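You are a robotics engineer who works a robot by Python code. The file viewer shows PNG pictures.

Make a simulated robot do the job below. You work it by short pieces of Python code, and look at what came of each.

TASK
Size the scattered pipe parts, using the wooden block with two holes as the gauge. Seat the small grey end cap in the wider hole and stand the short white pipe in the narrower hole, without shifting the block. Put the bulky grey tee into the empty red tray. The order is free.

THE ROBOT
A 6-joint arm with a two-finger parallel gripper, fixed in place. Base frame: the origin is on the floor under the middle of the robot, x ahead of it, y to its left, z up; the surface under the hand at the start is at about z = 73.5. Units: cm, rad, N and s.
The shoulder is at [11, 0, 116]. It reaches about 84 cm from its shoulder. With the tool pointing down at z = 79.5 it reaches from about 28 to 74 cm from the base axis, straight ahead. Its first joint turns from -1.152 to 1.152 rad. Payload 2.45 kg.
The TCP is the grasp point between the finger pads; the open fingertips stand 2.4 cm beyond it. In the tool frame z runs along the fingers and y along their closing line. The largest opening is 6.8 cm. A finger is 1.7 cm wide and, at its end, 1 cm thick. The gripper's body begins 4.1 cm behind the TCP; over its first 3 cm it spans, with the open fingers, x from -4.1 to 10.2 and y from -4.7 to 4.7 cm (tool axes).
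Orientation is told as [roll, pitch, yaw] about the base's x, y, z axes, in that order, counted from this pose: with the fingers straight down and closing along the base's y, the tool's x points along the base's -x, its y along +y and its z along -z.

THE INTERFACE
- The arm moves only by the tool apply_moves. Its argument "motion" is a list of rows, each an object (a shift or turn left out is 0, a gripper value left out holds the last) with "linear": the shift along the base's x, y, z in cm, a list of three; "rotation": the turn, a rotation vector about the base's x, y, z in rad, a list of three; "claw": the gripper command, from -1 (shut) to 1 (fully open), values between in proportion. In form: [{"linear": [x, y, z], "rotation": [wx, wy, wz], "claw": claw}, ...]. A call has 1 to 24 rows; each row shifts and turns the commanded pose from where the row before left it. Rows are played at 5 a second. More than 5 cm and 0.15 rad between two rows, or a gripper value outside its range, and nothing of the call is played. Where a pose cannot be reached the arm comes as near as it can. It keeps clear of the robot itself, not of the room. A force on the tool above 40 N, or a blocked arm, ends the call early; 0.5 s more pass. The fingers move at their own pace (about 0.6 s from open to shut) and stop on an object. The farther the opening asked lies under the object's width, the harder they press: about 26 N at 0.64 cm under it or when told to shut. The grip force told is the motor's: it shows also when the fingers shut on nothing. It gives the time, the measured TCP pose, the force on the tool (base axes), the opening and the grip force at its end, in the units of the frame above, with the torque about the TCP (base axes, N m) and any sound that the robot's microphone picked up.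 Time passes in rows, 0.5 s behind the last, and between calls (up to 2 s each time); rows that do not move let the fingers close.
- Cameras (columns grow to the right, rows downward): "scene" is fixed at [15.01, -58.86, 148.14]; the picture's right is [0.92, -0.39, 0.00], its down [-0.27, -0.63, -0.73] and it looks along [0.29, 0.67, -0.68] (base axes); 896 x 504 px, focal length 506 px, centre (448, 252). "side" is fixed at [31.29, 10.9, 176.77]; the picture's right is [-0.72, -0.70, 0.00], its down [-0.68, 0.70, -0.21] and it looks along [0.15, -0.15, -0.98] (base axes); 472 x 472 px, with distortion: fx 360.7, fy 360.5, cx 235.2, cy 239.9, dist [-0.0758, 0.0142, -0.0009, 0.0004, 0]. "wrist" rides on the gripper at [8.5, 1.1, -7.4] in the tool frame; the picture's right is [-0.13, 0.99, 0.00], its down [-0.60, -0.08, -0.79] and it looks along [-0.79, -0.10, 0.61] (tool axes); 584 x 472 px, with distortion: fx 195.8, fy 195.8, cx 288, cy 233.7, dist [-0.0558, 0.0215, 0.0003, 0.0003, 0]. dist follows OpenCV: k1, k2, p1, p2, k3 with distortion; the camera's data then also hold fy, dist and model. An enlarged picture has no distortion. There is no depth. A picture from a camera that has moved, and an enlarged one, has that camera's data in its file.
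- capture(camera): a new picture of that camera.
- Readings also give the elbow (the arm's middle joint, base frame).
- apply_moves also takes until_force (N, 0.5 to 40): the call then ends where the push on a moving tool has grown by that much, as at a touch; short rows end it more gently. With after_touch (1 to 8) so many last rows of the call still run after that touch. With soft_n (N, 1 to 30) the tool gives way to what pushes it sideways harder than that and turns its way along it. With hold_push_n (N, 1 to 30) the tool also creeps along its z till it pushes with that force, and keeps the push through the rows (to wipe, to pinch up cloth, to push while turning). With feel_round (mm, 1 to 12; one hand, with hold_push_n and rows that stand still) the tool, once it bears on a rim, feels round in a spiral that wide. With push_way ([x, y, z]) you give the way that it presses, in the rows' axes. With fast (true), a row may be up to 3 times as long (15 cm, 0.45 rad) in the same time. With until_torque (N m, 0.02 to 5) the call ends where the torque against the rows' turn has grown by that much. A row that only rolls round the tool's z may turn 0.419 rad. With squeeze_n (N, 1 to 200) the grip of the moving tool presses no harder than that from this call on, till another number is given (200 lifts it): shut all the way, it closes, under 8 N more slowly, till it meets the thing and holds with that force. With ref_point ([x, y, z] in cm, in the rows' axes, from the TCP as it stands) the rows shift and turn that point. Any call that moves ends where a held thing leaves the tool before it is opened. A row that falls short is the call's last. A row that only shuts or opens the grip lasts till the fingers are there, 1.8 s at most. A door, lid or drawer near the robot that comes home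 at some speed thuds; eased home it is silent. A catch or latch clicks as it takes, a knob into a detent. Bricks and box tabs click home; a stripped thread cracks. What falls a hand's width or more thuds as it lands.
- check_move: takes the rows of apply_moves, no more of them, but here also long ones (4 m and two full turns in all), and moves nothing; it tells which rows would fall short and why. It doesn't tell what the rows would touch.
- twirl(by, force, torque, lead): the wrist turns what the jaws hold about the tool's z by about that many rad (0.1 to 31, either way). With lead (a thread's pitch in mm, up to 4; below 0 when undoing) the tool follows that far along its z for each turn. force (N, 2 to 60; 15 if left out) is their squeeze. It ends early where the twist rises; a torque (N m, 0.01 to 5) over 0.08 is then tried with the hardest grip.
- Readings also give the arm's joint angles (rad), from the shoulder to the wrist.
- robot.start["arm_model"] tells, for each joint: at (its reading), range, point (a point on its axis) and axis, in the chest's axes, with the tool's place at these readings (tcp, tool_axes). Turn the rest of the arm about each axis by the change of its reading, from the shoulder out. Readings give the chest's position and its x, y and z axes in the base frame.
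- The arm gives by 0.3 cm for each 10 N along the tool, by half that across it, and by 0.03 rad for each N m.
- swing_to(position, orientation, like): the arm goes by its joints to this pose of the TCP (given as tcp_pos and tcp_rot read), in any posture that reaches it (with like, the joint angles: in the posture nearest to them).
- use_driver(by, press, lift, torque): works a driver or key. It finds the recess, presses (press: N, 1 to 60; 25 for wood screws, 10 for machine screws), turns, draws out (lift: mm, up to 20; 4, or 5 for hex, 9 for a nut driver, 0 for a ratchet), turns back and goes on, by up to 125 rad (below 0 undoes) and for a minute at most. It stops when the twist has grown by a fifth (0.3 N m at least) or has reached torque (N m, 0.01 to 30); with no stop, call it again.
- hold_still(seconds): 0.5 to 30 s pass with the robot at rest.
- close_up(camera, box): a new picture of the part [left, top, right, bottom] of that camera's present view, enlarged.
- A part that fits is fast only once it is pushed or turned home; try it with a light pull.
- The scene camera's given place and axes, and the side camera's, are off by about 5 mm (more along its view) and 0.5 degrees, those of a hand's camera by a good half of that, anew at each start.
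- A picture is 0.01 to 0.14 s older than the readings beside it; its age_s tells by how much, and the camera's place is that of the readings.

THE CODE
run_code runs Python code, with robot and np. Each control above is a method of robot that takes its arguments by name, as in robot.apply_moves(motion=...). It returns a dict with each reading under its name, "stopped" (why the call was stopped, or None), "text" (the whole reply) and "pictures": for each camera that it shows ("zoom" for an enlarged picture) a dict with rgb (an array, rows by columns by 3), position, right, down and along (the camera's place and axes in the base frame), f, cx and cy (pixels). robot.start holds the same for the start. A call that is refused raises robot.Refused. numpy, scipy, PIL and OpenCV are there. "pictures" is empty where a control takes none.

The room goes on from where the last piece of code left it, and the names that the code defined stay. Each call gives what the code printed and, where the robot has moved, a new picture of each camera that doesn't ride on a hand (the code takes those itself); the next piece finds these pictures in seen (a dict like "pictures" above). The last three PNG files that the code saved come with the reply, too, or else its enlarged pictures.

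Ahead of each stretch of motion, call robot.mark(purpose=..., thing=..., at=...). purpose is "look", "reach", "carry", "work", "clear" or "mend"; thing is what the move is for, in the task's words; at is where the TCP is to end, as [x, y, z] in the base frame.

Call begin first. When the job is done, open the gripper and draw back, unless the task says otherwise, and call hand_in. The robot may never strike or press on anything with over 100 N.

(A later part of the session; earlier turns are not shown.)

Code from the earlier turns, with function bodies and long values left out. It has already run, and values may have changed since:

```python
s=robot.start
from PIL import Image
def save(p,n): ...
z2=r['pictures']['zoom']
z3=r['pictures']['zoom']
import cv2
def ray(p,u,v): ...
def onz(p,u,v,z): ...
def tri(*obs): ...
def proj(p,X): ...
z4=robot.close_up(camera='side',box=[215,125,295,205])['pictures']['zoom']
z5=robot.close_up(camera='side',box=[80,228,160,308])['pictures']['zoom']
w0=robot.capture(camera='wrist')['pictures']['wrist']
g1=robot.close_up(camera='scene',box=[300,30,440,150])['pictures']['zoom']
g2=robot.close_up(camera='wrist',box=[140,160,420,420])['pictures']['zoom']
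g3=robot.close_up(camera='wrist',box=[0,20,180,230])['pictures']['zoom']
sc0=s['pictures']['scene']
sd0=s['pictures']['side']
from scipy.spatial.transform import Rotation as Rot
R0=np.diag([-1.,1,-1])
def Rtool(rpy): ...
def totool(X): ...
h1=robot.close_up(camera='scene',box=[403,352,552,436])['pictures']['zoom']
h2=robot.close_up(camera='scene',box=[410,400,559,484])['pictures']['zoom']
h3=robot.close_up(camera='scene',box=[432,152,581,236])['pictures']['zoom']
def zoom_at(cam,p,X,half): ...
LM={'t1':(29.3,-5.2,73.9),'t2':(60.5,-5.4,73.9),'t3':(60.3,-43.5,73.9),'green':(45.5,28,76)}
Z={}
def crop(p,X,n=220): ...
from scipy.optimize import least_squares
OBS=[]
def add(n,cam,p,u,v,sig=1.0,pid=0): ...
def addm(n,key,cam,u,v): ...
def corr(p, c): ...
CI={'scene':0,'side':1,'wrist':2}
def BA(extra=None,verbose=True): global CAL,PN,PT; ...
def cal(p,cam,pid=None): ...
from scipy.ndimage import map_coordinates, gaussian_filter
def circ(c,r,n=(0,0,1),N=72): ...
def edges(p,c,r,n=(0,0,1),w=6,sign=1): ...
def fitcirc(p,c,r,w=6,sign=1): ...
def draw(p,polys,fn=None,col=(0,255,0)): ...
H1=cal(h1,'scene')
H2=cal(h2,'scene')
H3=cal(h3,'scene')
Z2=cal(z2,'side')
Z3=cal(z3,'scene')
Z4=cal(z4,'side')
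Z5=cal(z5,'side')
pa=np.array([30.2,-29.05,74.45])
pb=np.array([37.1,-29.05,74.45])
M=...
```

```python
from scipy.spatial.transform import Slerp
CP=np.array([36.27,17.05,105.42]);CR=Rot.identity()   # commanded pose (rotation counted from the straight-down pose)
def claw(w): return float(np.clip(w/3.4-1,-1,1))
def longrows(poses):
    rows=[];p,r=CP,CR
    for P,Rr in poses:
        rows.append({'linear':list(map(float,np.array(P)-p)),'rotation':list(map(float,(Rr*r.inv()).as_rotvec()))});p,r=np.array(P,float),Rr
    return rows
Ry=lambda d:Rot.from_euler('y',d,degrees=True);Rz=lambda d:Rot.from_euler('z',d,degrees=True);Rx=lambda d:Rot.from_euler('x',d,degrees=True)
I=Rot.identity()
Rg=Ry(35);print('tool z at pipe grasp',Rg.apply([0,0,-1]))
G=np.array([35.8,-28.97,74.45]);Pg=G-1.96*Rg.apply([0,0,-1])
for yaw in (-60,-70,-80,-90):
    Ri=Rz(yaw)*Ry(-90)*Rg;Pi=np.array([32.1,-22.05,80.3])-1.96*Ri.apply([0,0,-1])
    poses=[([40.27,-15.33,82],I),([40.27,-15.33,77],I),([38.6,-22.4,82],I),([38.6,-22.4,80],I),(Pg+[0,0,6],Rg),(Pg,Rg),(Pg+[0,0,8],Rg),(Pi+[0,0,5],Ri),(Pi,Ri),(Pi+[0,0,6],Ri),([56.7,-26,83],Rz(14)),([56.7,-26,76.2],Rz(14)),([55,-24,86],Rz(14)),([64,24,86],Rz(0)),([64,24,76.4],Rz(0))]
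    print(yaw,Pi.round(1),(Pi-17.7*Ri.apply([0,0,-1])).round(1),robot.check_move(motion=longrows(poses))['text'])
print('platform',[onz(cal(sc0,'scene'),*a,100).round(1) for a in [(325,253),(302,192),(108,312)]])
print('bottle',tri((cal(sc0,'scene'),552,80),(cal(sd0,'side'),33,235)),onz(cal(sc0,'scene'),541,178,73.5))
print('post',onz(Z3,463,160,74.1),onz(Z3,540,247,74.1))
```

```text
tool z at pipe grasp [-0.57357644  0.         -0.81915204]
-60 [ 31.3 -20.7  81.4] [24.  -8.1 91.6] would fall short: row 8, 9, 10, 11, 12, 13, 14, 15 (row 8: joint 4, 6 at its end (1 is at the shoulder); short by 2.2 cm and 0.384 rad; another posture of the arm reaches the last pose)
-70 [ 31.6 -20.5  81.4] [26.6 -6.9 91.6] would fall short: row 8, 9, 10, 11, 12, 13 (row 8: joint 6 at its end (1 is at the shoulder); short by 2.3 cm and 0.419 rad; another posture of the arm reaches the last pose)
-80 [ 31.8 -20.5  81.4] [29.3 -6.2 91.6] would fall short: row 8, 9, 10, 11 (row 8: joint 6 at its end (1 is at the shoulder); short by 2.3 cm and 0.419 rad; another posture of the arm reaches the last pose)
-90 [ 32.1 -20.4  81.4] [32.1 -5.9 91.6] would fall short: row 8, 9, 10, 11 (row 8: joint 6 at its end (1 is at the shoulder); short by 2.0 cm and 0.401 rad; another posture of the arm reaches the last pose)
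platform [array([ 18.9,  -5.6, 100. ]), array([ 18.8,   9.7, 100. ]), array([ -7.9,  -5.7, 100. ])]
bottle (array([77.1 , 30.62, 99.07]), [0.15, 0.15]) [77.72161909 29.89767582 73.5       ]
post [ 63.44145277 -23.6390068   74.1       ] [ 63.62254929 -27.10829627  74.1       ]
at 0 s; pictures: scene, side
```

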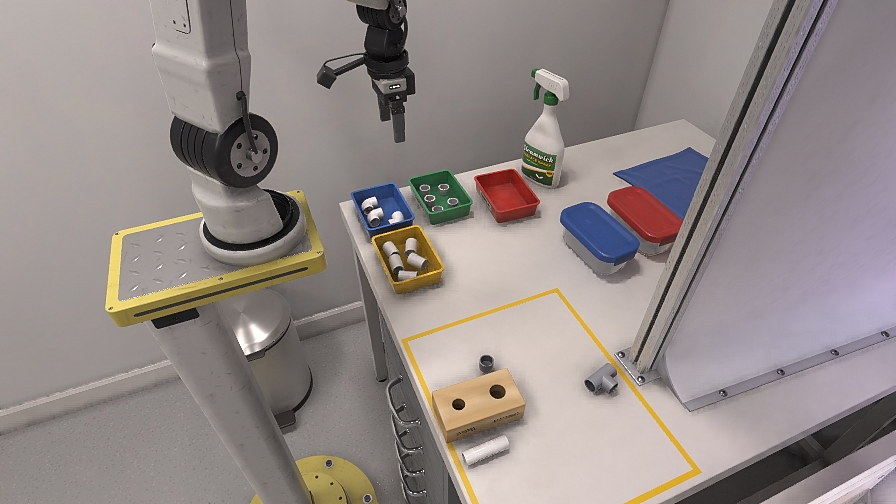

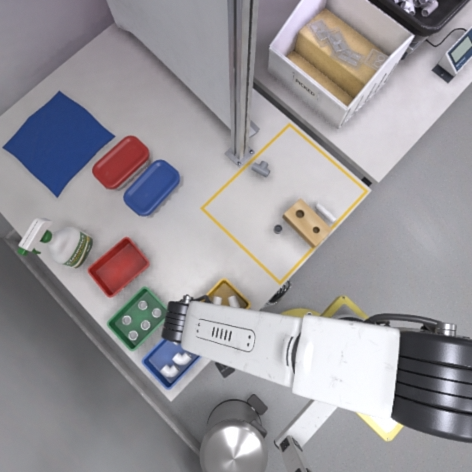

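```python
AM=s['arm_model'];q0=np.array(AM['at']);CH=np.array(s['chest position']);JI=[0,1,3,4,5,6]
RNG=np.array(AM['range'])[JI]
def FK(q,allp=False):
    q=np.array(q,float)
    if len(q)==7:q=q[JI]
    R=np.eye(3);t=np.zeros(3);pts=[]
    for k,j in enumerate(JI):
        a=np.array(AM['axis'][j]);a/=np.linalg.norm(a);p=np.array(AM['point'][j])
        pts.append(R@p+t+CH)
        Rj=Rot.from_rotvec(a*(q[k]-q0[j])).as_matrix()
        t=t+R@(p-Rj@p);R=R@Rj
    P=R@np.array(AM['tcp'])+t+CH
    return (P,Rot.from_matrix(R),pts) if allp else (P,Rot.from_matrix(R))
def IK(P,Rr,q):
    def f(x):
        p,r=FK(x);return np.r_[p-P,20*(r*Rr.inv()).as_rotvec()]
    so=least_squares(f,q,method='lm');return so.x,np.abs(so.fun).max()
def follow(q,poses,n=12):
    p,r=FK(q);Q=[]
    for P,Rr in poses:
        rv=(Rr*r.inv()).as_rotvec()
        for t in np.linspace(0,1,n+1)[1:]:
            q,e=IK(p+t*(np.array(P)-p),Rot.from_rotvec(rv*t)*r,q);Q.append(q)
        p,r=np.array(P,float),Rr
    return np.array(Q)
qc=follow(q0[JI],[([38.6,-22.4,82],I)])[-1];print('over wide',qc.round(2))
for name,Rg in [('A',Ry(35)),('B',Ry(35)*Rz(-179.9))]:
    Pg=G-1.96*Rg.apply([0,0,-1])
    qg=follow(qc,[(Pg+[0,0,8],Rg)])[-1];print(name,'grasp',qg.round(2))
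    for yaw in (-170,-150,-120,-90,-60,-30,0,30,60,90,120,150,170):
        Ri=Rz(yaw)*Ry(-90)*Rg;Pi=np.array([32.1,-22.05,80.3])-1.96*Ri.apply([0,0,-1])
        Q=follow(qg,[(Pi+[0,0,5],Ri),(Pi,Ri)])
        print(' ',yaw,'turn',round((Ri*Rg.inv()).magnitude(),2),Q[-1].round(2),'margin',np.minimum(Q-RNG[:,0],RNG[:,1]-Q).min(0).round(2),'min|q5|',np.abs(Q[:,4]).min().round(2),'wrist',FK(Q[-1],1)[2][4].round(1))
```

```text
over wide [ 0.68  0.92  2.05  0.    0.17 -0.68]
A grasp [ 0.68  1.08  1.63 -0.45  0.98 -0.32]
  -170 turn 3.02 [ 0.48  1.22  1.68 -0.57  1.16  2.98] margin [0.46 1.33 0.75 2.16 0.81 0.02] min|q5| 0.9 wrist [ 48.  -19.3  91.6]
  -150 turn 2.77 [ 0.38  1.19  1.82 -0.84  1.05  3.02] margin [ 0.45  1.27  0.6   1.95  0.93 -0.02] min|q5| 0.76 wrist [ 46.  -14.   91.6]
  -120 turn 2.42 [ 0.27  1.16  2.06 -1.37  0.94  3.24] margin [ 0.45  1.19  0.37  1.4   1.05 -0.23] min|q5| 0.54 wrist [40.2 -8.1 91.6]
  -90 turn 2.09 [ 0.27  1.2   2.28 -2.04  1.08  3.51] margin [ 0.44  1.13  0.16  0.68  0.93 -0.5 ] min|q5| 0.36 wrist [32.1 -5.9 91.6]
  -60 turn 1.82 [ 0.55  1.28  2.42 -2.74  1.47  3.4 ] margin [ 0.39  1.11  0.01 -0.    0.54 -0.4 ] min|q5| 0.2 wrist [24.  -8.1 91.6]
  -30 turn 1.64 [ 1.09  1.28  2.41 -0.46 -1.44 -0.29] margin [0.02 1.1  0.02 2.12 0.57 2.46] min|q5| 0.1 wrist [ 18.2 -14.   91.6]
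  0 turn 1.57 [ 1.34  1.19  2.26  1.99  1.06 -3.49] margin [-0.23  1.1   0.18  0.77  0.95 -0.49] min|q5| 0.14 wrist [ 16.  -22.   91.6]
  30 turn 1.64 [ 1.33  1.16  2.04  1.32  0.94 -3.21] margin [-0.22  1.13  0.38  1.53  1.05 -0.21] min|q5| 0.32 wrist [ 18.2 -30.1  91.6]
  60 turn 1.82 [ 1.22  1.19  1.8   0.8   1.06 -3.01] margin [-0.1   1.18  0.56  2.06  0.91 -0.01] min|q5| 0.51 wrist [ 24.  -36.   91.6]
  90 turn 2.09 [ 1.06  1.24  1.6   0.44  1.22 -2.99] margin [0.05 1.23 0.69 2.42 0.74 0.01] min|q5| 0.69 wrist [ 32.1 -38.2  91.6]
  120 turn 2.42 [ 0.89  1.28  1.49  0.13  1.33 -3.08] margin [ 0.22  1.29  0.8   2.47  0.64 -0.08] min|q5| 0.83 wrist [ 40.2 -36.   91.6]
  150 turn 2.77 [ 0.71  1.27  1.5  -0.16  1.33 -3.21] margin [ 0.36  1.34  0.88  2.47  0.64 -0.22] min|q5| 0.94 wrist [ 46.  -30.1  91.6]
  170 turn 3.02 [ 0.59  1.25  1.57 -0.36  1.26 -3.28] margin [ 0.42  1.38  0.9   2.47  0.71 -0.29] min|q5| 0.99 wrist [ 48.  -24.8  91.6]
B grasp [ 0.68  1.08  1.63 -0.45  0.98  2.82]
  -170 turn 3.02 [ 0.48  1.22  1.68 -0.57  1.16  6.12] margin [ 0.46  1.33  0.75  2.16  0.81 -3.12] min|q5| 0.9 wrist [ 48.  -19.3  91.6]
  -150 turn 2.77 [ 0.38  1.19  1.82 -0.84  1.05  6.16] margin [ 0.45  1.27  0.6   1.95  0.93 -3.16] min|q5| 0.76 wrist [ 46.  -14.   91.6]
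  -120 turn 2.42 [ 0.27  1.16  2.06 -1.37  0.94  6.38] margin [ 0.45  1.19  0.37  1.4   1.05 -3.37] min|q5| 0.54 wrist [40.2 -8.1 91.6]
  -90 turn 2.09 [ 0.27  1.2   2.28 -2.04  1.08  6.65] margin [ 0.44  1.13  0.16  0.68  0.93 -3.64] min|q5| 0.36 wrist [32.1 -5.9 91.6]
  -60 turn 1.82 [ 0.55  1.28  2.42 -2.74  1.47  6.54] margin [ 0.39  1.11  0.01 -0.    0.54 -3.54] min|q5| 0.2 wrist [24.  -8.1 91.6]
  -30 turn 1.64 [ 1.09  1.28  2.41 -0.46 -1.44  2.85] margin [ 0.02  1.1   0.02  2.12  0.57 -0.29] min|q5| 0.1 wrist [ 18.2 -14.   91.6]
  0 turn 1.57 [ 1.34  1.19  2.26  1.99  1.06 -0.35] margin [-0.23  1.1   0.18  0.77  0.95  0.21] min|q5| 0.14 wrist [ 16.  -22.   91.6]
  30 turn 1.64 [ 1.33  1.16  2.04  1.33  0.94 -0.07] margin [-0.22  1.13  0.38  1.53  1.05  0.27] min|q5| 0.32 wrist [ 18.2 -30.1  91.6]
  60 turn 1.82 [1.22 1.19 1.8  0.8  1.06 0.13] margin [-0.1   1.18  0.56  2.06  0.91  0.32] min|q5| 0.51 wrist [ 24.  -36.   91.6]
  90 turn 2.09 [1.06 1.24 1.6  0.44 1.22 0.15] margin [0.05 1.23 0.69 2.42 0.74 0.37] min|q5| 0.69 wrist [ 32.1 -38.2  91.6]
  120 turn 2.42 [0.89 1.28 1.49 0.13 1.33 0.06] margin [0.22 1.29 0.8  2.47 0.64 0.42] min|q5| 0.83 wrist [ 40.2 -36.   91.6]
  150 turn 2.77 [ 0.71  1.27  1.5  -0.16  1.33 -0.07] margin [0.36 1.34 0.88 2.47 0.64 0.45] min|q5| 0.94 wrist [ 46.  -30.1  91.6]
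  170 turn 3.02 [ 0.59  1.25  1.57 -0.36  1.26 -0.14] margin [0.42 1.38 0.9  2.47 0.71 0.47] min|q5| 0.99 wrist [ 48.  -24.8  91.6]
at 0 s; pictures: none, as the robot has not moved
```

```python
Rg=Ry(-12);G=np.array([31.1,-28.97,74.45]);dG=1.7;Pg=G-dG*Rg.apply([0,0,-1])
qg=follow(qc,[(Pg+[0,0,6],Rg),(Pg,Rg),(Pg+[0,0,6],Rg)])[-1];print(qg.round(2))
for yaw in (-30,-45,-60):
    Ri=Rz(yaw)*Ry(90)*Rg;Pi=np.array([32.1,-22.05,80.45])-dG*Ri.apply([0,0,-1])
    Q=follow(qg,[(Pi+[0,0,5],Ri),(Pi,Ri)])
    print(' ',yaw,'turn',round((Ri*Rg.inv()).magnitude(),2),Q[-1].round(2),'margin',np.minimum(Q-RNG[:,0],RNG[:,1]-Q).min(0).round(2),'min|q5|',np.abs(Q[:,4]).min().round(2),'wrist',FK(Q[-1],1)[2][4].round(1))
    print(Q[:12,3].round(2))
    poses=[([40.27,-15.33,82],I),([40.27,-15.33,77],I),([38.6,-22.4,82],I),([38.6,-22.4,80],I),(Pg+[0,0,6],Rg),(Pg,Rg),(Pg+[0,0,8],Rg),(Pi+[0,0,5],Ri),(Pi,Ri),(Pi+[0,0,6],Ri),([56.7,-26,83],Rz(14)),([56.7,-26,76.2],Rz(14)),([55,-24,86],Rz(14)),([64,24,86],Rz(0)),([64,24,76.4],Rz(0))]
    print(robot.check_move(motion=longrows(poses))['text'])
print(follow(qc,[(Pg+[0,0,6],Rg),(Pg,Rg)]).round(2))
```

```text
[ 1.06  0.91  2.13  1.56  0.18 -2.61]
  -30 turn 1.64 [ 0.7   1.54  1.16 -0.17  1.8  -0.08] margin [0.12 1.17 0.47 2.28 0.2  1.46] min|q5| 0.15 wrist [ 48.5 -31.5  84.5]
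[ 0.59  0.01 -0.17 -0.22 -0.24 -0.25 -0.24 -0.23 -0.22 -0.21 -0.19 -0.17]
every row is in reach
  -45 turn 1.72 [ 0.8   1.55  1.14 -0.01  1.82 -0.01] margin [0.11 1.16 0.47 2.26 0.18 1.46] min|q5| 0.17 wrist [ 45.5 -35.5  84.5]
[ 0.6   0.09 -0.06 -0.12 -0.13 -0.13 -0.13 -0.11 -0.09 -0.07 -0.04 -0.01]
every row is in reach
  -60 turn 1.82 [0.9  1.54 1.15 0.15 1.81 0.07] margin [0.1  1.17 0.48 2.24 0.2  1.45] min|q5| 0.19 wrist [ 41.6 -38.5  84.5]
[ 0.62  0.17  0.03 -0.02 -0.03 -0.03 -0.01  0.01  0.03  0.07  0.1   0.15]
every row is in reach
[[ 0.71  0.91  2.07  0.08  0.15 -0.79]
 [ 0.74  0.91  2.08  0.18  0.13 -0.92]
 [ 0.77  0.91  2.09  0.33  0.11 -1.09]
 [ 0.8   0.91  2.1   0.51  0.1  -1.31]
 [ 0.83  0.9   2.11  0.73  0.1  -1.56]
 [ 0.86  0.9   2.11  0.96  0.1  -1.82]
 [ 0.9   0.9   2.12  1.15  0.1  -2.04]
 [ 0.93  0.9   2.12  1.3   0.12 -2.23]
 [ 0.96  0.9   2.13  1.41  0.13 -2.37]
 [ 1.    0.9   2.13  1.49  0.15 -2.47]
 [ 1.03  0.91  2.13  1.53  0.16 -2.55]
 [ 1.06  0.91  2.13  1.56  0.18 -2.61]
 [ 1.06  0.92  2.12  1.61  0.18 -2.66]
 [ 1.06  0.94  2.11  1.65  0.18 -2.7 ]
 [ 1.06  0.96  2.1   1.69  0.18 -2.75]
 [ 1.06  0.97  2.09  1.73  0.19 -2.79]
 [ 1.06  0.99  2.09  1.77  0.19 -2.83]
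 [ 1.06  1.01  2.08  1.81  0.19 -2.86]
 [ 1.06  1.02  2.07  1.84  0.19 -2.9 ]
 [ 1.06  1.04  2.06  1.88  0.19 -2.93]
 [ 1.06  1.06  2.05  1.91  0.19 -2.97]
 [ 1.06  1.07  2.04  1.94  0.2  -3.  ]
 [ 1.06  1.09  2.03  1.96  0.2  -3.02]
 [ 1.06  1.11  2.02  1.99  0.2  -3.05]]
at 0 s; pictures: scene, side
```

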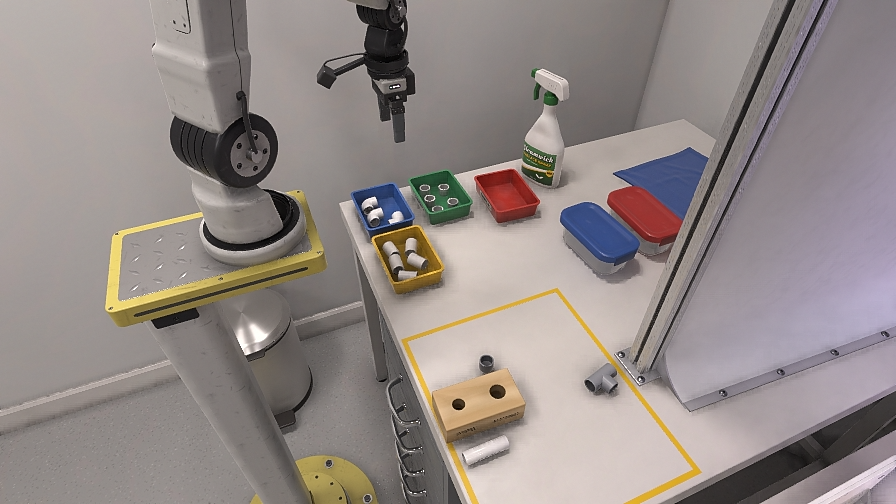

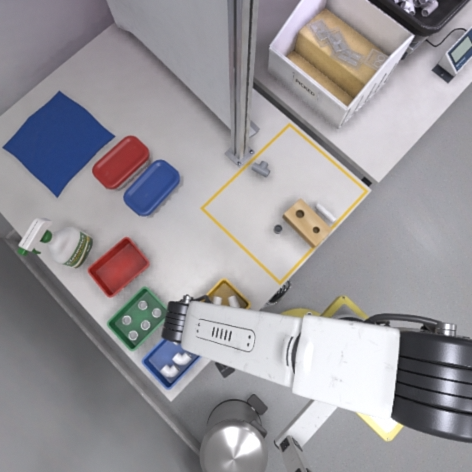

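```python
print('cap',follow(qc,[([40.27,-15.33,77],I)])[-1].round(2),'wide',follow(qc,[([38.6,-22.4,80],I)])[-1].round(2))
for t in (0,-4):
  Rg=Ry(t);Pg=G-dG*Rg.apply([0,0,-1])
  Qg=follow(qc,[(Pg+[0,0,6],Rg),(Pg,Rg),(Pg+[0,0,6],Rg)]);qg=Qg[-1];print(t,Qg[23].round(2))
  for yaw in (-75,-60,30,45,60,75):
    Ri=Rz(yaw)*Ry(90)*Rg;Pi=np.array([32.1,-22.05,80.45])-dG*Ri.apply([0,0,-1])
    Q=follow(qg,[(Pi+[0,0,5],Ri),(Pi,Ri)])
    print(' ',yaw,'turn',round((Ri*Rg.inv()).magnitude(),2),Q[-1].round(2),'margin',np.minimum(Q-RNG[:,0],RNG[:,1]-Q).min(0).round(2),'min|q5|',np.abs(Q[:,4]).min().round(2),'wrist',FK(Q[-1],1)[2][4].round(1))
G1=cal(g1,'scene')
def onplane(p,u,v,ax,val):
    o,d=ray(p,u,v);return o+d*(val-o[ax])/d[ax]
print('motor box corners',[totool(onplane(G1,*a,0,36.27+4.1)) for a in [(639,268),(636,182),(610,154)]])
print('finger tip',[totool(onplane(G1,*a,1,17.05-4.4)) for a in [(552,475),(596,468),(596,420)]])
```

```text
cap [ 0.48  1.06  2.04  0.    0.03 -0.48] wide [ 0.68  0.98  2.02  0.    0.14 -0.68]
0 [ 0.96  1.1   1.96  0.    0.09 -0.96]
  -75 turn 1.95 [1.   1.66 1.04 0.34 1.99 0.14] margin [0.12 1.04 0.57 2.52 0.02 2.24] min|q5| 0.36 wrist [ 37.1 -40.8  80.5]
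  -60 turn 1.82 [0.9  1.69 0.97 0.17 2.05 0.08] margin [ 0.19  1.02  0.57  2.7  -0.04  2.28] min|q5| 0.35 wrist [ 41.8 -38.9  80.5]
  30 turn 1.64 [ 0.31  1.55  1.44 -0.84  1.68 -0.12] margin [0.23 1.16 0.51 2.02 0.33 2.56] min|q5| 0.26 wrist [ 48.9 -12.4  80.5]
  45 turn 1.72 [ 0.23  1.52  1.58 -1.02  1.59 -0.03] margin [0.24 1.18 0.5  1.84 0.41 2.62] min|q5| 0.24 wrist [45.8 -8.3 80.5]
  60 turn 1.82 [ 0.17  1.52  1.72 -1.22  1.54  0.09] margin [0.24 1.19 0.49 1.65 0.47 2.69] min|q5| 0.23 wrist [41.8 -5.2 80.5]
  75 turn 1.95 [ 0.13  1.53  1.85 -1.44  1.54  0.24] margin [0.24 1.18 0.45 1.42 0.47 2.64] min|q5| 0.21 wrist [37.1 -3.3 80.5]
-4 [ 0.99  1.1   1.98  1.16  0.06 -2.15]
  -75 turn 1.95 [1.   1.61 1.1  0.33 1.91 0.14] margin [0.12 1.09 0.54 2.53 0.1  2.07] min|q5| 0.29 wrist [ 37.1 -40.7  81.8]
  -60 turn 1.82 [0.9  1.64 1.03 0.16 1.97 0.07] margin [0.16 1.07 0.54 2.7  0.04 2.11] min|q5| 0.28 wrist [ 41.8 -38.8  81.8]
  30 turn 1.64 [ 0.32  1.5   1.48 -0.84  1.6  -0.12] margin [0.2  1.2  0.49 2.03 0.4  2.42] min|q5| 0.18 wrist [ 48.9 -12.4  81.8]
  45 turn 1.72 [ 0.24  1.48  1.63 -1.02  1.52 -0.03] margin [0.2  1.21 0.47 1.84 0.48 2.49] min|q5| 0.16 wrist [45.8 -8.4 81.8]
  60 turn 1.82 [ 0.17  1.47  1.77 -1.23  1.47  0.09] margin [0.21 1.21 0.46 1.64 0.54 2.59] min|q5| 0.14 wrist [41.8 -5.3 81.8]
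  75 turn 1.95 [ 0.13  1.49  1.9  -1.46  1.47  0.24] margin [0.21 1.2  0.42 1.41 0.53 2.61] min|q5| 0.12 wrist [37.1 -3.4 81.8]
motor box corners [array([-4.1 , -1.67, -4.35]), array([-4.1 , -1.81, -7.87]), array([-4.11,  1.13, -7.79])]
finger tip [array([ 0.92, -4.43,  2.16]), array([-0.92, -4.43,  2.28]), array([-1.06, -4.43,  0.16])]
at 0 s; pictures: none, as the robot has not moved
```

```python
from math import comb
CW=6.8
def bez(pts,t):
    n=len(pts)-1;return sum(comb(n,i)*np.outer(t**i*(1-t)**(n-i),p) for i,p in enumerate(pts))
def plan(P,Rr=None,via=(),w=None,v=3.5,om=.13,rspan=(0,1),wspan=(0,1),nmin=2):
    Rr=CR if Rr is None else Rr
    pts=[CP]+[np.array(x,float) for x in via]+[np.array(P,float)]
    tt=np.linspace(0,1,400);B=bez(pts,tt);L=np.r_[0,np.cumsum(np.linalg.norm(np.diff(B,axis=0),axis=1))]+1e-9*tt
    rv=(Rr*CR.inv()).as_rotvec()
    for N in range(nmin,60):
        x=(np.arange(N)+.5)/N;sp=np.minimum(1,np.minimum(x,1-x)/.22);u=np.r_[0,np.cumsum(sp)];u/=u[-1]
        X=bez(pts,np.interp(u*L[-1],L,tt));a=np.clip((u-rspan[0])/(rspan[1]-rspan[0]),0,1)
        if np.linalg.norm(np.diff(X,axis=0),axis=1).max()<=v and np.diff(a).max()*np.linalg.norm(rv)<=om:break
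    rows=[]
    for i in range(N):
        row={'linear':[float(k) for k in X[i+1]-X[i]],'rotation':[float(k) for k in rv*(a[i+1]-a[i])]}
        if w is not None: row['claw']=claw(CW+(w-CW)*np.clip((u[i+1]-wspan[0])/(wspan[1]-wspan[0]),0,1))
        rows.append(row)
    return rows
def run(rows,**kw):
    global CP,CR,CW,last
    assert len(rows)<=24,len(rows)
    last=robot.apply_moves(motion=rows,**kw)
    for r in rows:
        CP=CP+np.array(r.get('linear',[0,0,0]));CR=Rot.from_rotvec(r.get('rotation',[0,0,0]))*CR
        if 'claw' in r: CW=(r['claw']+1)*3.4
    print(last['text']);p,r=FK(last['joint angles'])
    print('cmd',CP.round(2),CR.as_euler('xyz').round(3),'fk',p.round(2),r.as_euler('xyz').round(3),'rows',len(rows))
    if last['stopped']: CP=np.array(last['tcp_pos'],float);print('STOPPED',last['stopped'])
    return last
Rc=Rz(-25)*Ry(6)
def tcp_for_tip(tip,Rr,d=2.35): return np.array(tip,float)-d*Rr.apply([0,0,-1])
P=tcp_for_tip([40.27,-15.33,79.0],Rc)
robot.mark(purpose='reach',thing='small grey end cap',at=list(map(float,tcp_for_tip([40.27,-15.33,74.65],Rc))))
run(plan(P,Rc,via=[P+[0,3,12]],w=3.6,rspan=(0,.9),wspan=(.2,.8)))
w1=robot.capture(camera='wrist')['pictures']['wrist'];print({a:b for a,b in w1.items() if a!='rgb'})
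A1={k:zoom_at('wrist',w1,PT[k],42) for k in ('captop','wide','narrow','t1i','t2i','t3i','s1')}
save(w1,'a.png');Image.fromarray(np.vstack([np.hstack([A1[k]['rgb'] for k in ('captop','wide')]),np.hstack([A1[k]['rgb'] for k in ('narrow','t1i')])])).save('b.png')
Image.fromarray(np.hstack([A1[k]['rgb'] for k in ('t2i','t3i')])).save('c.png')
```

```text
t: 3.6
tcp_pos: [40.48, -15.5, 81.5]
tcp_rot: [-0.001, 0.104, -0.435]
force: [0.7, 0.7, -0.1]
ft_torque: [0.03, -0.04, 0.03]
gripper_width: 3.61
gripper_force: 0.0
joint angles: [0.48, 0.932, 0.0, 2.058, -0.023, 0.257, -0.024]
elbow: [35.11, -12.63, 132.52]
joints allow a turn about the tool's z of: [2.967, -2.967]
chest position: [10.91, 0.01, 116.01]
chest axes: [[1.0, 0.0, 0.0], [0.0, 1.0, 0.0], [0.0, 0.0, 1.0]]
cmd [ 40.49 -15.43  81.34] [ 0.     0.105 -0.436] fk [ 40.4  -15.46  81.51] [-0.001  0.106 -0.434] rows 16
{'position': array([ 33.99, -11.1 ,  89.73]), 'right': array([ 0.5345,  0.845 , -0.0146]), 'down': array([ 0.5878, -0.3593,  0.7248]), 'along': array([ 0.6072, -0.396 , -0.6888]), 'f': 195.8, 'cx': 288.0, 'cy': 233.7, 'fy': 195.8, 'dist': array([-0.0558,  0.0215,  0.0003,  0.0003,  0.    ]), 'model': 'radial', 'age_s': 0.043}
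at 4 s; pictures: scene, side, a.png, b.png, c.png
```

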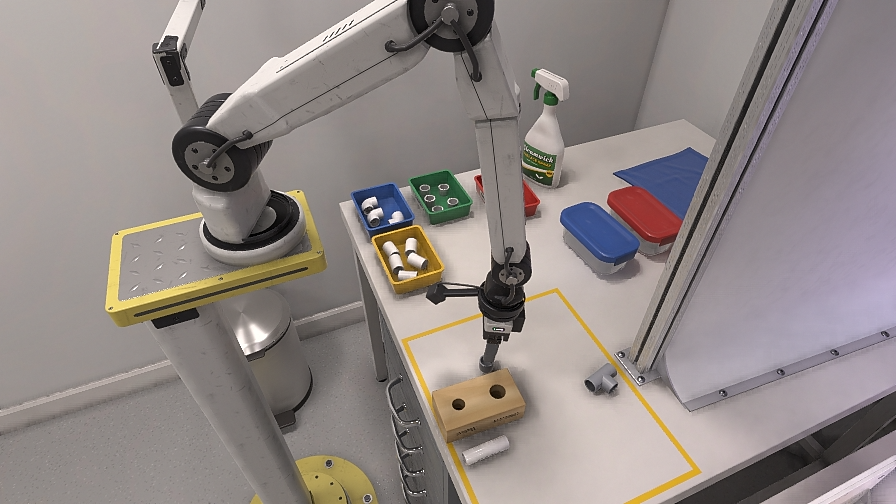

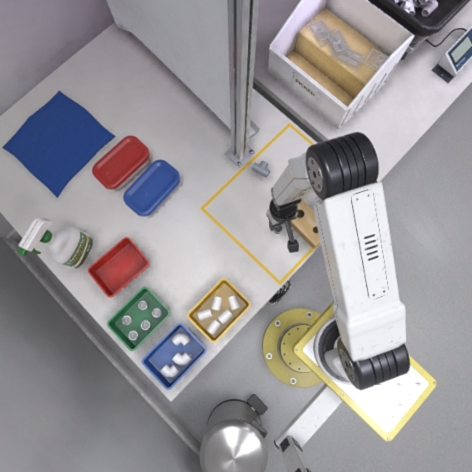

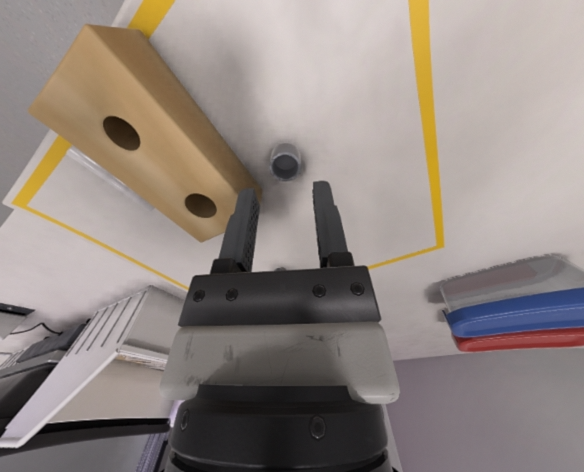

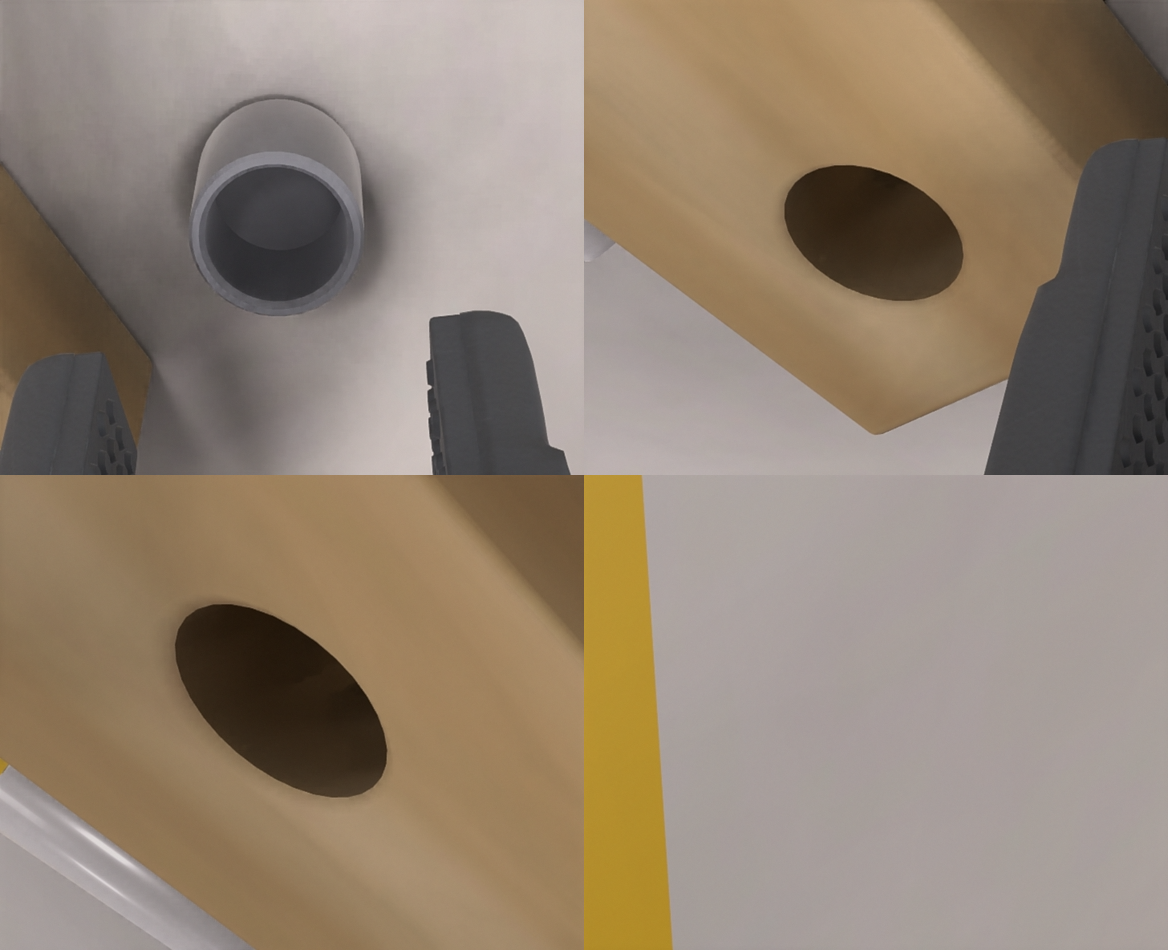

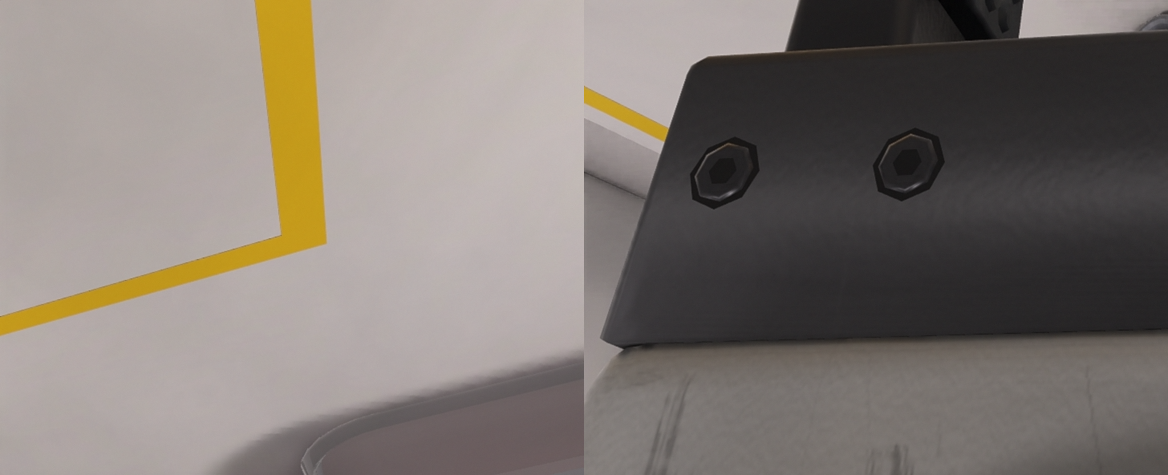

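```python
def addcirc(n,cam,praw,r,pid=0,w=12,sig=.7,replace=False,c0=None):
    p=cal(praw,cam);c=PT[n] if c0 is None else onz(p,*c0,PT[n][2])
    c,rr,e=fitcirc(p,c,r,w=w);u,v=proj(p,c)[0];print(n,cam,c,rr,e,(round(u,1),round(v,1)))
    if replace: OBS[:]=[o for o in OBS if not(o[0]==n and o[1]==cam and o[2]==pid)]
    add(n,cam,praw,u,v,sig,pid)
addcirc('wide','wrist',A1['wide'],1.28,1,c0=(290,234));addcirc('narrow','wrist',A1['narrow'],1.02,1,c0=(283,228));addcirc('captop','wrist',A1['captop'],1.02,1,w=5,c0=(277,236))
for n,r in(('wide',1.28),('narrow',1.02)):
    addcirc(n,'scene',h1,r,w=4,replace=True,sig=.5);addcirc(n,'side',z2,r,w=4,replace=True,sig=.5);addcirc(n,'wrist',g3,r,w=3,replace=True,sig=.5)
add('t2i','wrist',A1['t2i'],281,235,1,1);add('t2o','wrist',A1['t2i'],327,243,1,1)
BA()
k1=zoom_at('scene',cal(sc0,'scene'),[40.4,-15.4,81.5],42)
def fingers(P,Rr,w):
    out=[];M=Rr.as_matrix()@R0
    for sg in(1,-1):
        for y in (w/2,w/2+1):
            out.append(np.array([P+M@[x,sg*y,z] for x,z in[(.85,-2.4),(.85,2.4),(-.85,2.4),(-.85,-2.4)]]))
    return out
Pn=np.array([40.46,-15.47,81.48])
draw(cal(k1,'scene'),fingers(Pn,Rc,3.6),'a.png');draw(cal(A1['captop'],'wrist',1),fingers(Pn,Rc,3.6)+[circ(PT['captop'],1.24),circ([*PT['captop'][:2],PT['t2i'][2]],1.24)],'b.png');save(k1,'c.png')
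```

```text
wide wrist [ 38.481 -22.342  77.524] 1.262 0.002 (np.float64(290.8), np.float64(236.6))
narrow wrist [ 32.04  -22.001  77.515] 1.005 0.001 (np.float64(284.1), np.float64(231.4))
captop wrist [ 40.137 -15.327  75.472] 1.032 0.008 (np.float64(276.2), np.float64(235.2))
wide scene [ 38.586 -22.394  77.524] 1.272 0.002 (np.float64(568.0), np.float64(237.2))
wide side [ 38.607 -22.396  77.524] 1.272 0.0 (np.float64(204.1), np.float64(187.6))
wide wrist [ 38.584 -22.425  77.524] 1.255 0.009 (np.float64(178.5), np.float64(253.9))
narrow scene [ 32.09  -22.052  77.515] 1.013 0.002 (np.float64(334.7), np.float64(314.1))
narrow side [ 32.113 -22.057  77.515] 1.012 0.005 (np.float64(298.7), np.float64(282.1))
narrow wrist [ 32.096 -22.084  77.515] 0.996 0.008 (np.float64(86.1), np.float64(155.9))
[[-0.0179  0.2579  0.1563 -0.0027 -0.0044 -0.0003]
 [ 0.0052  0.1883 -0.3417 -0.0022 -0.0051  0.0004]
 [ 0.1927  0.1434 -0.0545  0.0033 -0.0036 -0.0001]]
{0: array([ 0.016, -0.022,  0.008,  0.   ,  0.   ,  0.   ]), 1: array([-0.005,  0.031, -0.009,  0.   , -0.   , -0.   ])}
captop [ 40.23 -15.41  75.39] [0.18 0.1  0.19]
g1 [ 34.54  13.62 109.64] [0.2  0.07 0.18]
g2 [ 34.52  14.2  110.53] [0.2  0.06 0.18]
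g3 [ 34.54  15.47 110.53] [0.2  0.05 0.18]
g4 [ 34.49  18.63 110.54] [0.21 0.05 0.18]
g5 [ 34.52  19.93 110.53] [0.2  0.05 0.18]
narrow [ 32.05 -22.15  77.46] [0.17 0.11 0.19]
s1 [ 63.02 -22.59  74.23] [0.23 0.15 0.21]
s2 [ 62.98 -28.04  74.29] [0.23 0.16 0.21]
t1i [29.54 -4.98 73.37] [0.17 0.08 0.19]
t1o [28.65 -4.09 73.37] [0.17 0.08 0.19]
t2i [60.63 -5.08 73.37] [0.23 0.11 0.19]
t2o [61.52 -4.17 73.38] [0.23 0.11 0.19]
t3i [ 60.55 -43.18  73.36] [0.22 0.19 0.19]
t3o [ 61.46 -44.08  73.38] [0.22 0.19 0.19]
w1 [48.17 34.61 75.7 ] [0.25 0.1  0.23]
w2 [47.76 30.29 75.72] [0.24 0.09 0.23]
w3 [47.95 25.77 75.78] [0.24 0.08 0.22]
w4 [52.46 33.08 75.7 ] [0.26 0.1  0.23]
w5 [52.22 27.04 75.76] [0.25 0.08 0.22]
wide [ 38.55 -22.5   77.46] [0.18 0.12 0.19]
rms 0.41853349263315753 []
at 4 s; pictures: a.png, b.png, c.png
```

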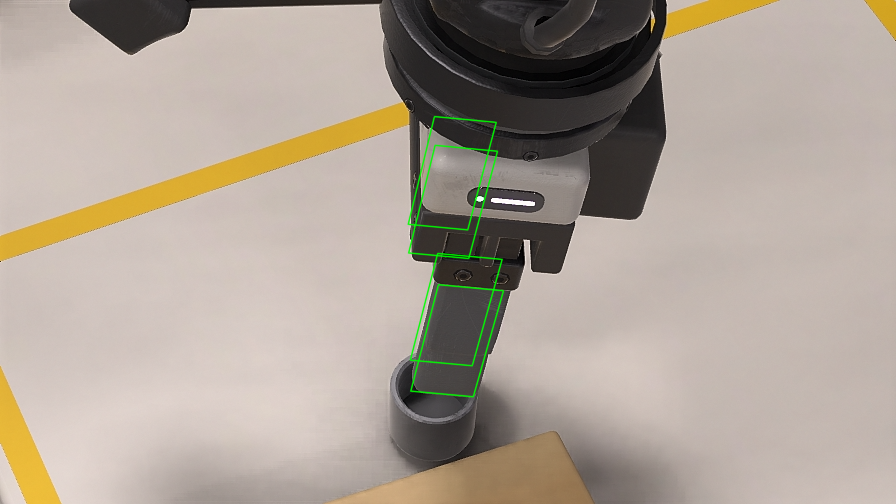

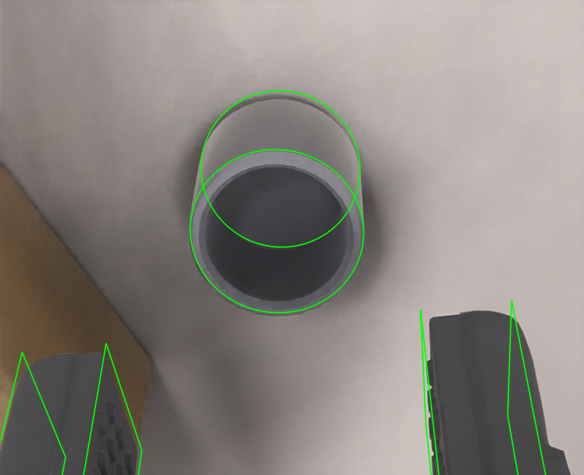

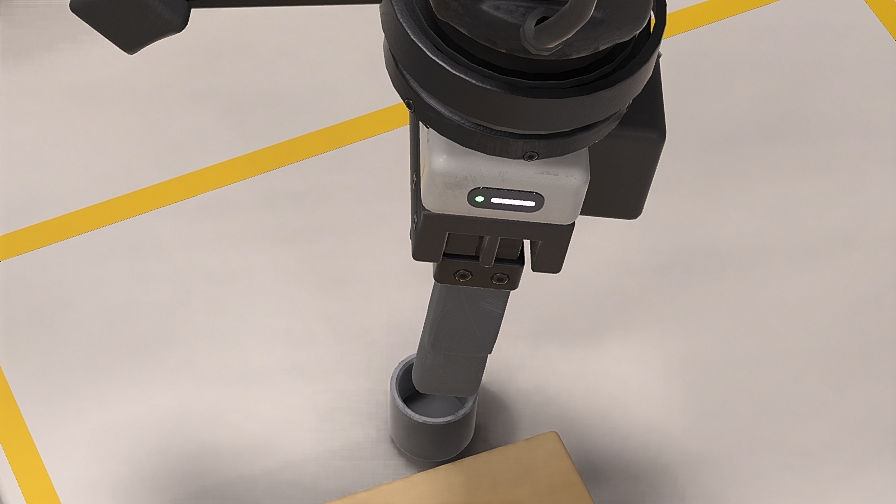

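```python
CP=Pn.copy()
P=CP+[-0.03,-0.01,-4.6]
robot.mark(purpose='reach',thing='small grey end cap',at=list(map(float,P)))
run(plan(P,v=1.3)+[{'linear':[0,0,0]},{'claw':-1},{'claw':-1}],squeeze_n=15)
w2=robot.capture(camera='wrist')['pictures']['wrist'];print({a:b for a,b in w2.items() if a!='rgb'})
A2={k:zoom_at('wrist',w2,PT[k],42) for k in ('captop','wide','narrow','t2i')}
k2=robot.close_up(camera='scene',box=[403,330,552,414])['pictures']['zoom']
save(k2,'a.png');Image.fromarray(np.vstack([np.hstack([A2[k]['rgb'] for k in ('captop','wide')]),np.hstack([A2[k]['rgb'] for k in ('narrow','t2i')])])).save('b.png')
```

```text
t: 6.2
tcp_pos: [40.54, -15.46, 76.96]
tcp_rot: [-0.003, 0.104, -0.433]
force: [0.4, -0.3, -0.6]
mean force: [-0.01, -0.01, 0.07]
ft_torque: [-0.01, 0.0, -0.02]
gripper_width: 2.47
gripper_force: 15.4
joint angles: [0.48, 1.08, 0.0, 1.974, -0.031, 0.192, -0.016]
elbow: [36.72, -13.53, 128.56]
joints allow a turn about the tool's z of: [2.967, -2.967]
chest position: [10.91, 0.01, 116.01]
chest axes: [[1.0, 0.0, 0.0], [0.0, 1.0, 0.0], [0.0, 0.0, 1.0]]
cmd [ 40.43 -15.48  76.88] [ 0.     0.105 -0.436] fk [ 40.41 -15.46  76.88] [-0.001  0.105 -0.433] rows 8
{'position': array([ 33.87, -11.18,  85.15]), 'right': array([ 0.5336,  0.8456, -0.0152]), 'down': array([ 0.5874, -0.3576,  0.726 ]), 'along': array([ 0.6085, -0.3963, -0.6875]), 'f': 195.8, 'cx': 288.0, 'cy': 233.7, 'fy': 195.8, 'dist': array([-0.0558,  0.0215,  0.0003,  0.0003,  0.    ]), 'model': 'radial', 'age_s': 0.014}
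at 6 s; pictures: scene, side, a.png, b.png
```

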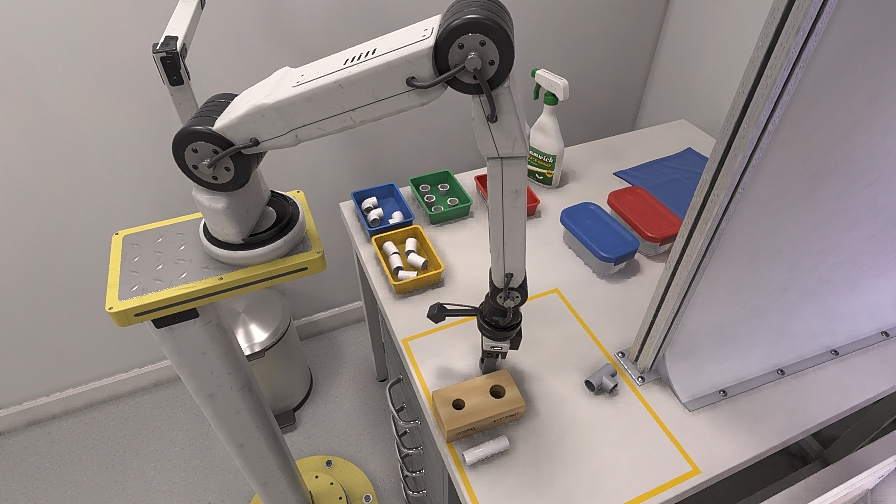

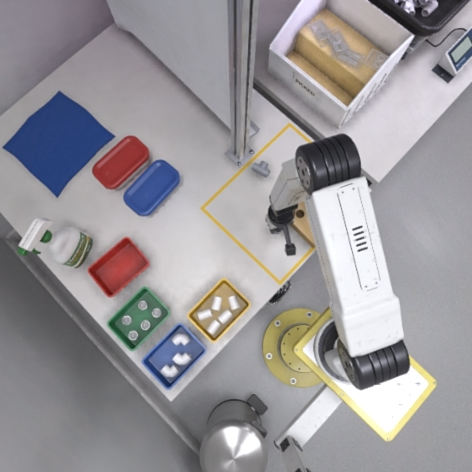

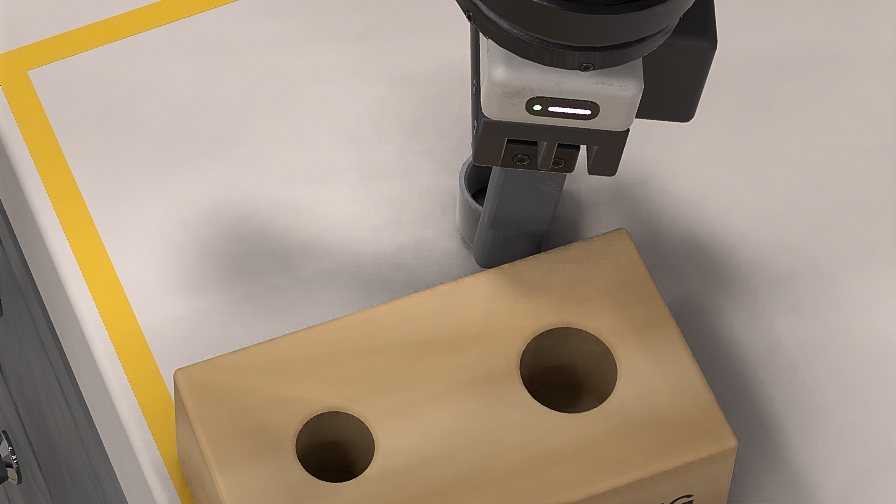

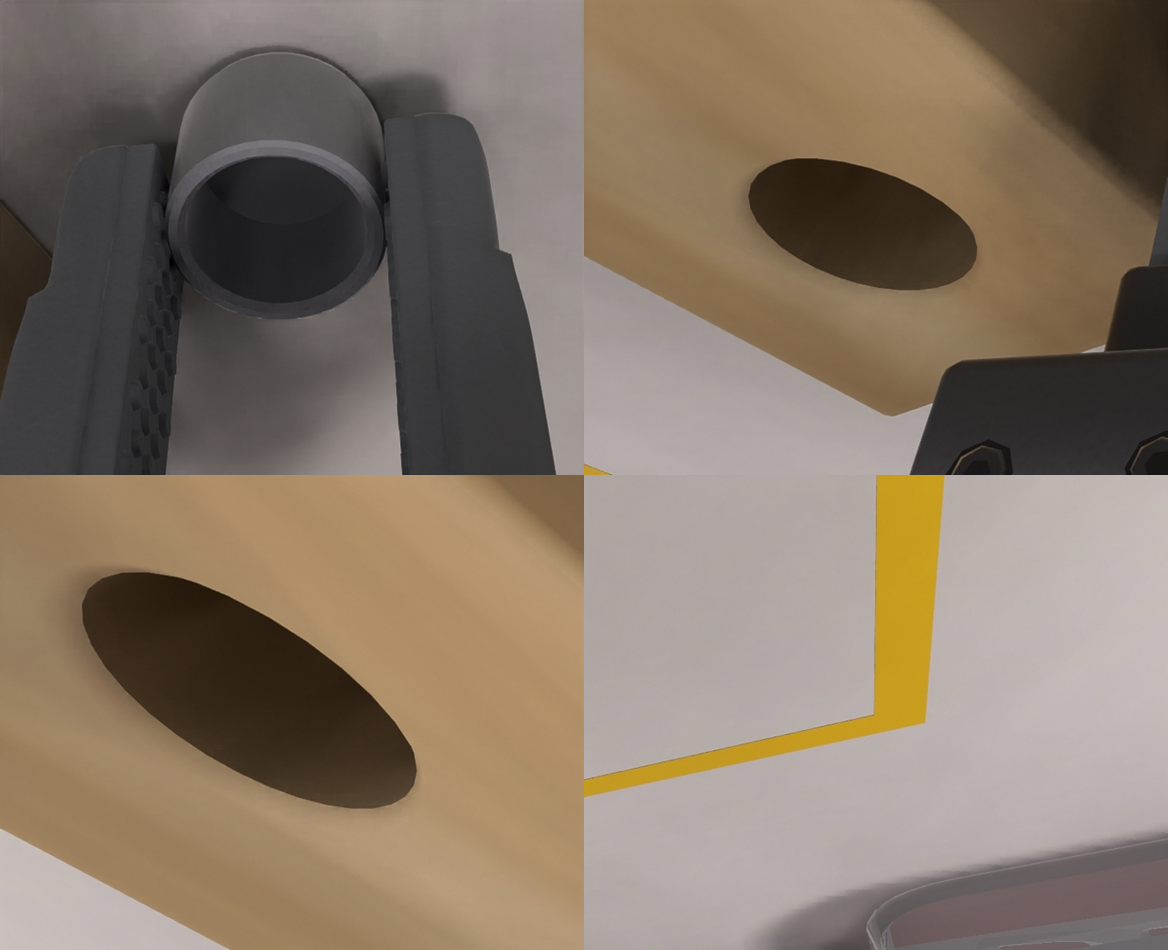

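```python
addcirc('wide','wrist',A2['wide'],1.28,2,c0=(281,228));addcirc('narrow','wrist',A2['narrow'],1.02,2,c0=(258,222))
add('t2i','wrist',A2['t2i'],874-584,715-475,1,2);add('t2o','wrist',A2['t2i'],926-584,722-475,1,2)
BA(verbose=False);print(CAL.round(4),PN,{k:PT[k].round(3) for k in('captop','wide','narrow','t2i')})
zc=PT['captop'][2];zt=PT['t2i'][2]
ims=[]
for A,pid in((A1,1),(A2,2)):
    p=cal(A['captop'],'wrist',pid)
    c,r,e=fitcirc(p,PT['captop'],1.07,w=7);print(c,r,e)
    ims.append(draw(p,[circ(c,r),circ(c-[0,0,.07],1.24),circ([c[0],c[1],zt+.1],1.24)]))
Image.fromarray(np.hstack(ims)).save('a.png');capheld=c
```

```text
wide wrist [ 38.479 -22.627  77.46 ] 1.273 0.008 (np.float64(281.2), np.float64(228.4))
narrow wrist [ 31.942 -22.278  77.457] 1.013 0.007 (np.float64(257.1), np.float64(225.6))
[[-0.0599  0.2548  0.1439 -0.0029 -0.0046  0.0002]
 [ 0.0033  0.2046 -0.3252 -0.0024 -0.0044  0.0005]
 [ 0.1985  0.1268 -0.08    0.0039 -0.0043 -0.0002]] {0: array([ 0.01057932, -0.02231429,  0.00461303,  0.00017603,  0.00007799,  0.00034593]), 1: array([-0.05110752,  0.03166883, -0.0393695 , -0.00000065, -0.00033674, -0.00030285]), 2: array([ 0.05195031, -0.00085701,  0.03124496,  0.00004386,  0.00001618, -0.00005517])} {'captop': array([ 40.152, -15.426,  75.414]), 'wide': array([ 38.469, -22.514,  77.485]), 'narrow': array([ 31.966, -22.163,  77.486]), 't2i': array([60.534, -5.113, 73.396])}
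[ 40.144 -15.43   75.414] 1.043 0.008
[ 40.186 -15.401  75.414] 1.021 0.004
at 6 s; pictures: a.png
```

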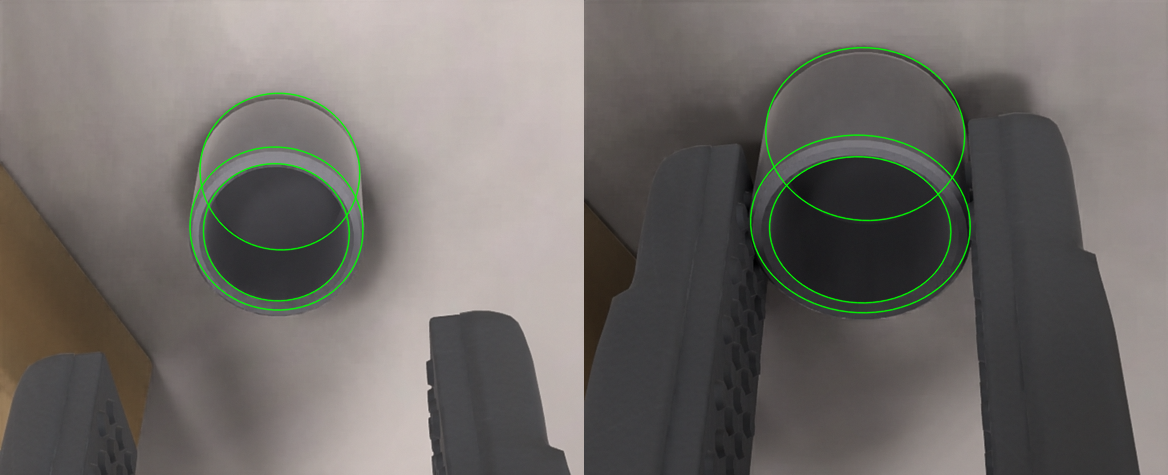

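```python
def capmodel(c,zt_,h,r,ch,cb,ax=(0,0,1)):
    ax=np.array(ax,float)/np.linalg.norm(ax);b=np.array([c[0],c[1],zt_])
    return [circ(b,r-cb,ax),circ(b+cb*ax,r,ax),circ(b+(h-ch)*ax,r,ax),circ(b+h*ax,r-ch,ax)]
def hull(p,M): return cv2.convexHull(proj(p,np.vstack(M)).astype(np.float32))[:,0]
def view(p,M,X,n,k,hl=True,extra=()):
    u,v=proj(p,X)[0];l,t=int(u-n),int(v-n)
    im=cv2.warpAffine(p['rgb'],np.array([[k,0,-l*k],[0,k,-t*k]],float),(int(2*n*k),int(2*n*k)),flags=cv2.INTER_CUBIC)
    for P in ([hull(p,M)] if hl else [proj(p,m) for m in M])+[proj(p,m) for m in extra]:
        P=(P-[l,t])*k;P=np.vstack([P,P[:1]]);L=np.r_[0,np.cumsum(np.linalg.norm(np.diff(P,axis=0),axis=1))]
        for x in np.arange(0,L[-1],14): cv2.circle(im,(int(round(np.interp(x,L,P[:,0]))),int(round(np.interp(x,L,P[:,1])))),1,(0,255,0),-1)
    return im
c=np.array([40.17,-15.44,74.5]);M=capmodel(c,zt,2.1,1.24,.07,.15)
c2=c+[0.02,0.04,0];M2=capmodel(c2,zt,2.1,1.24,.07,.15)
Image.fromarray(np.vstack([np.hstack([view(cal(h1,'scene'),M,c,75,3),view(cal(z2,'side'),M,c,45,5)]),np.hstack([view(cal(A1['captop'],'wrist',1),M,c,125,1.8),view(cal(A2['captop'],'wrist',2),M2,c,150,1.5)])])).save('a.png')
```

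```text
at 6 s; pictures: a.png
```

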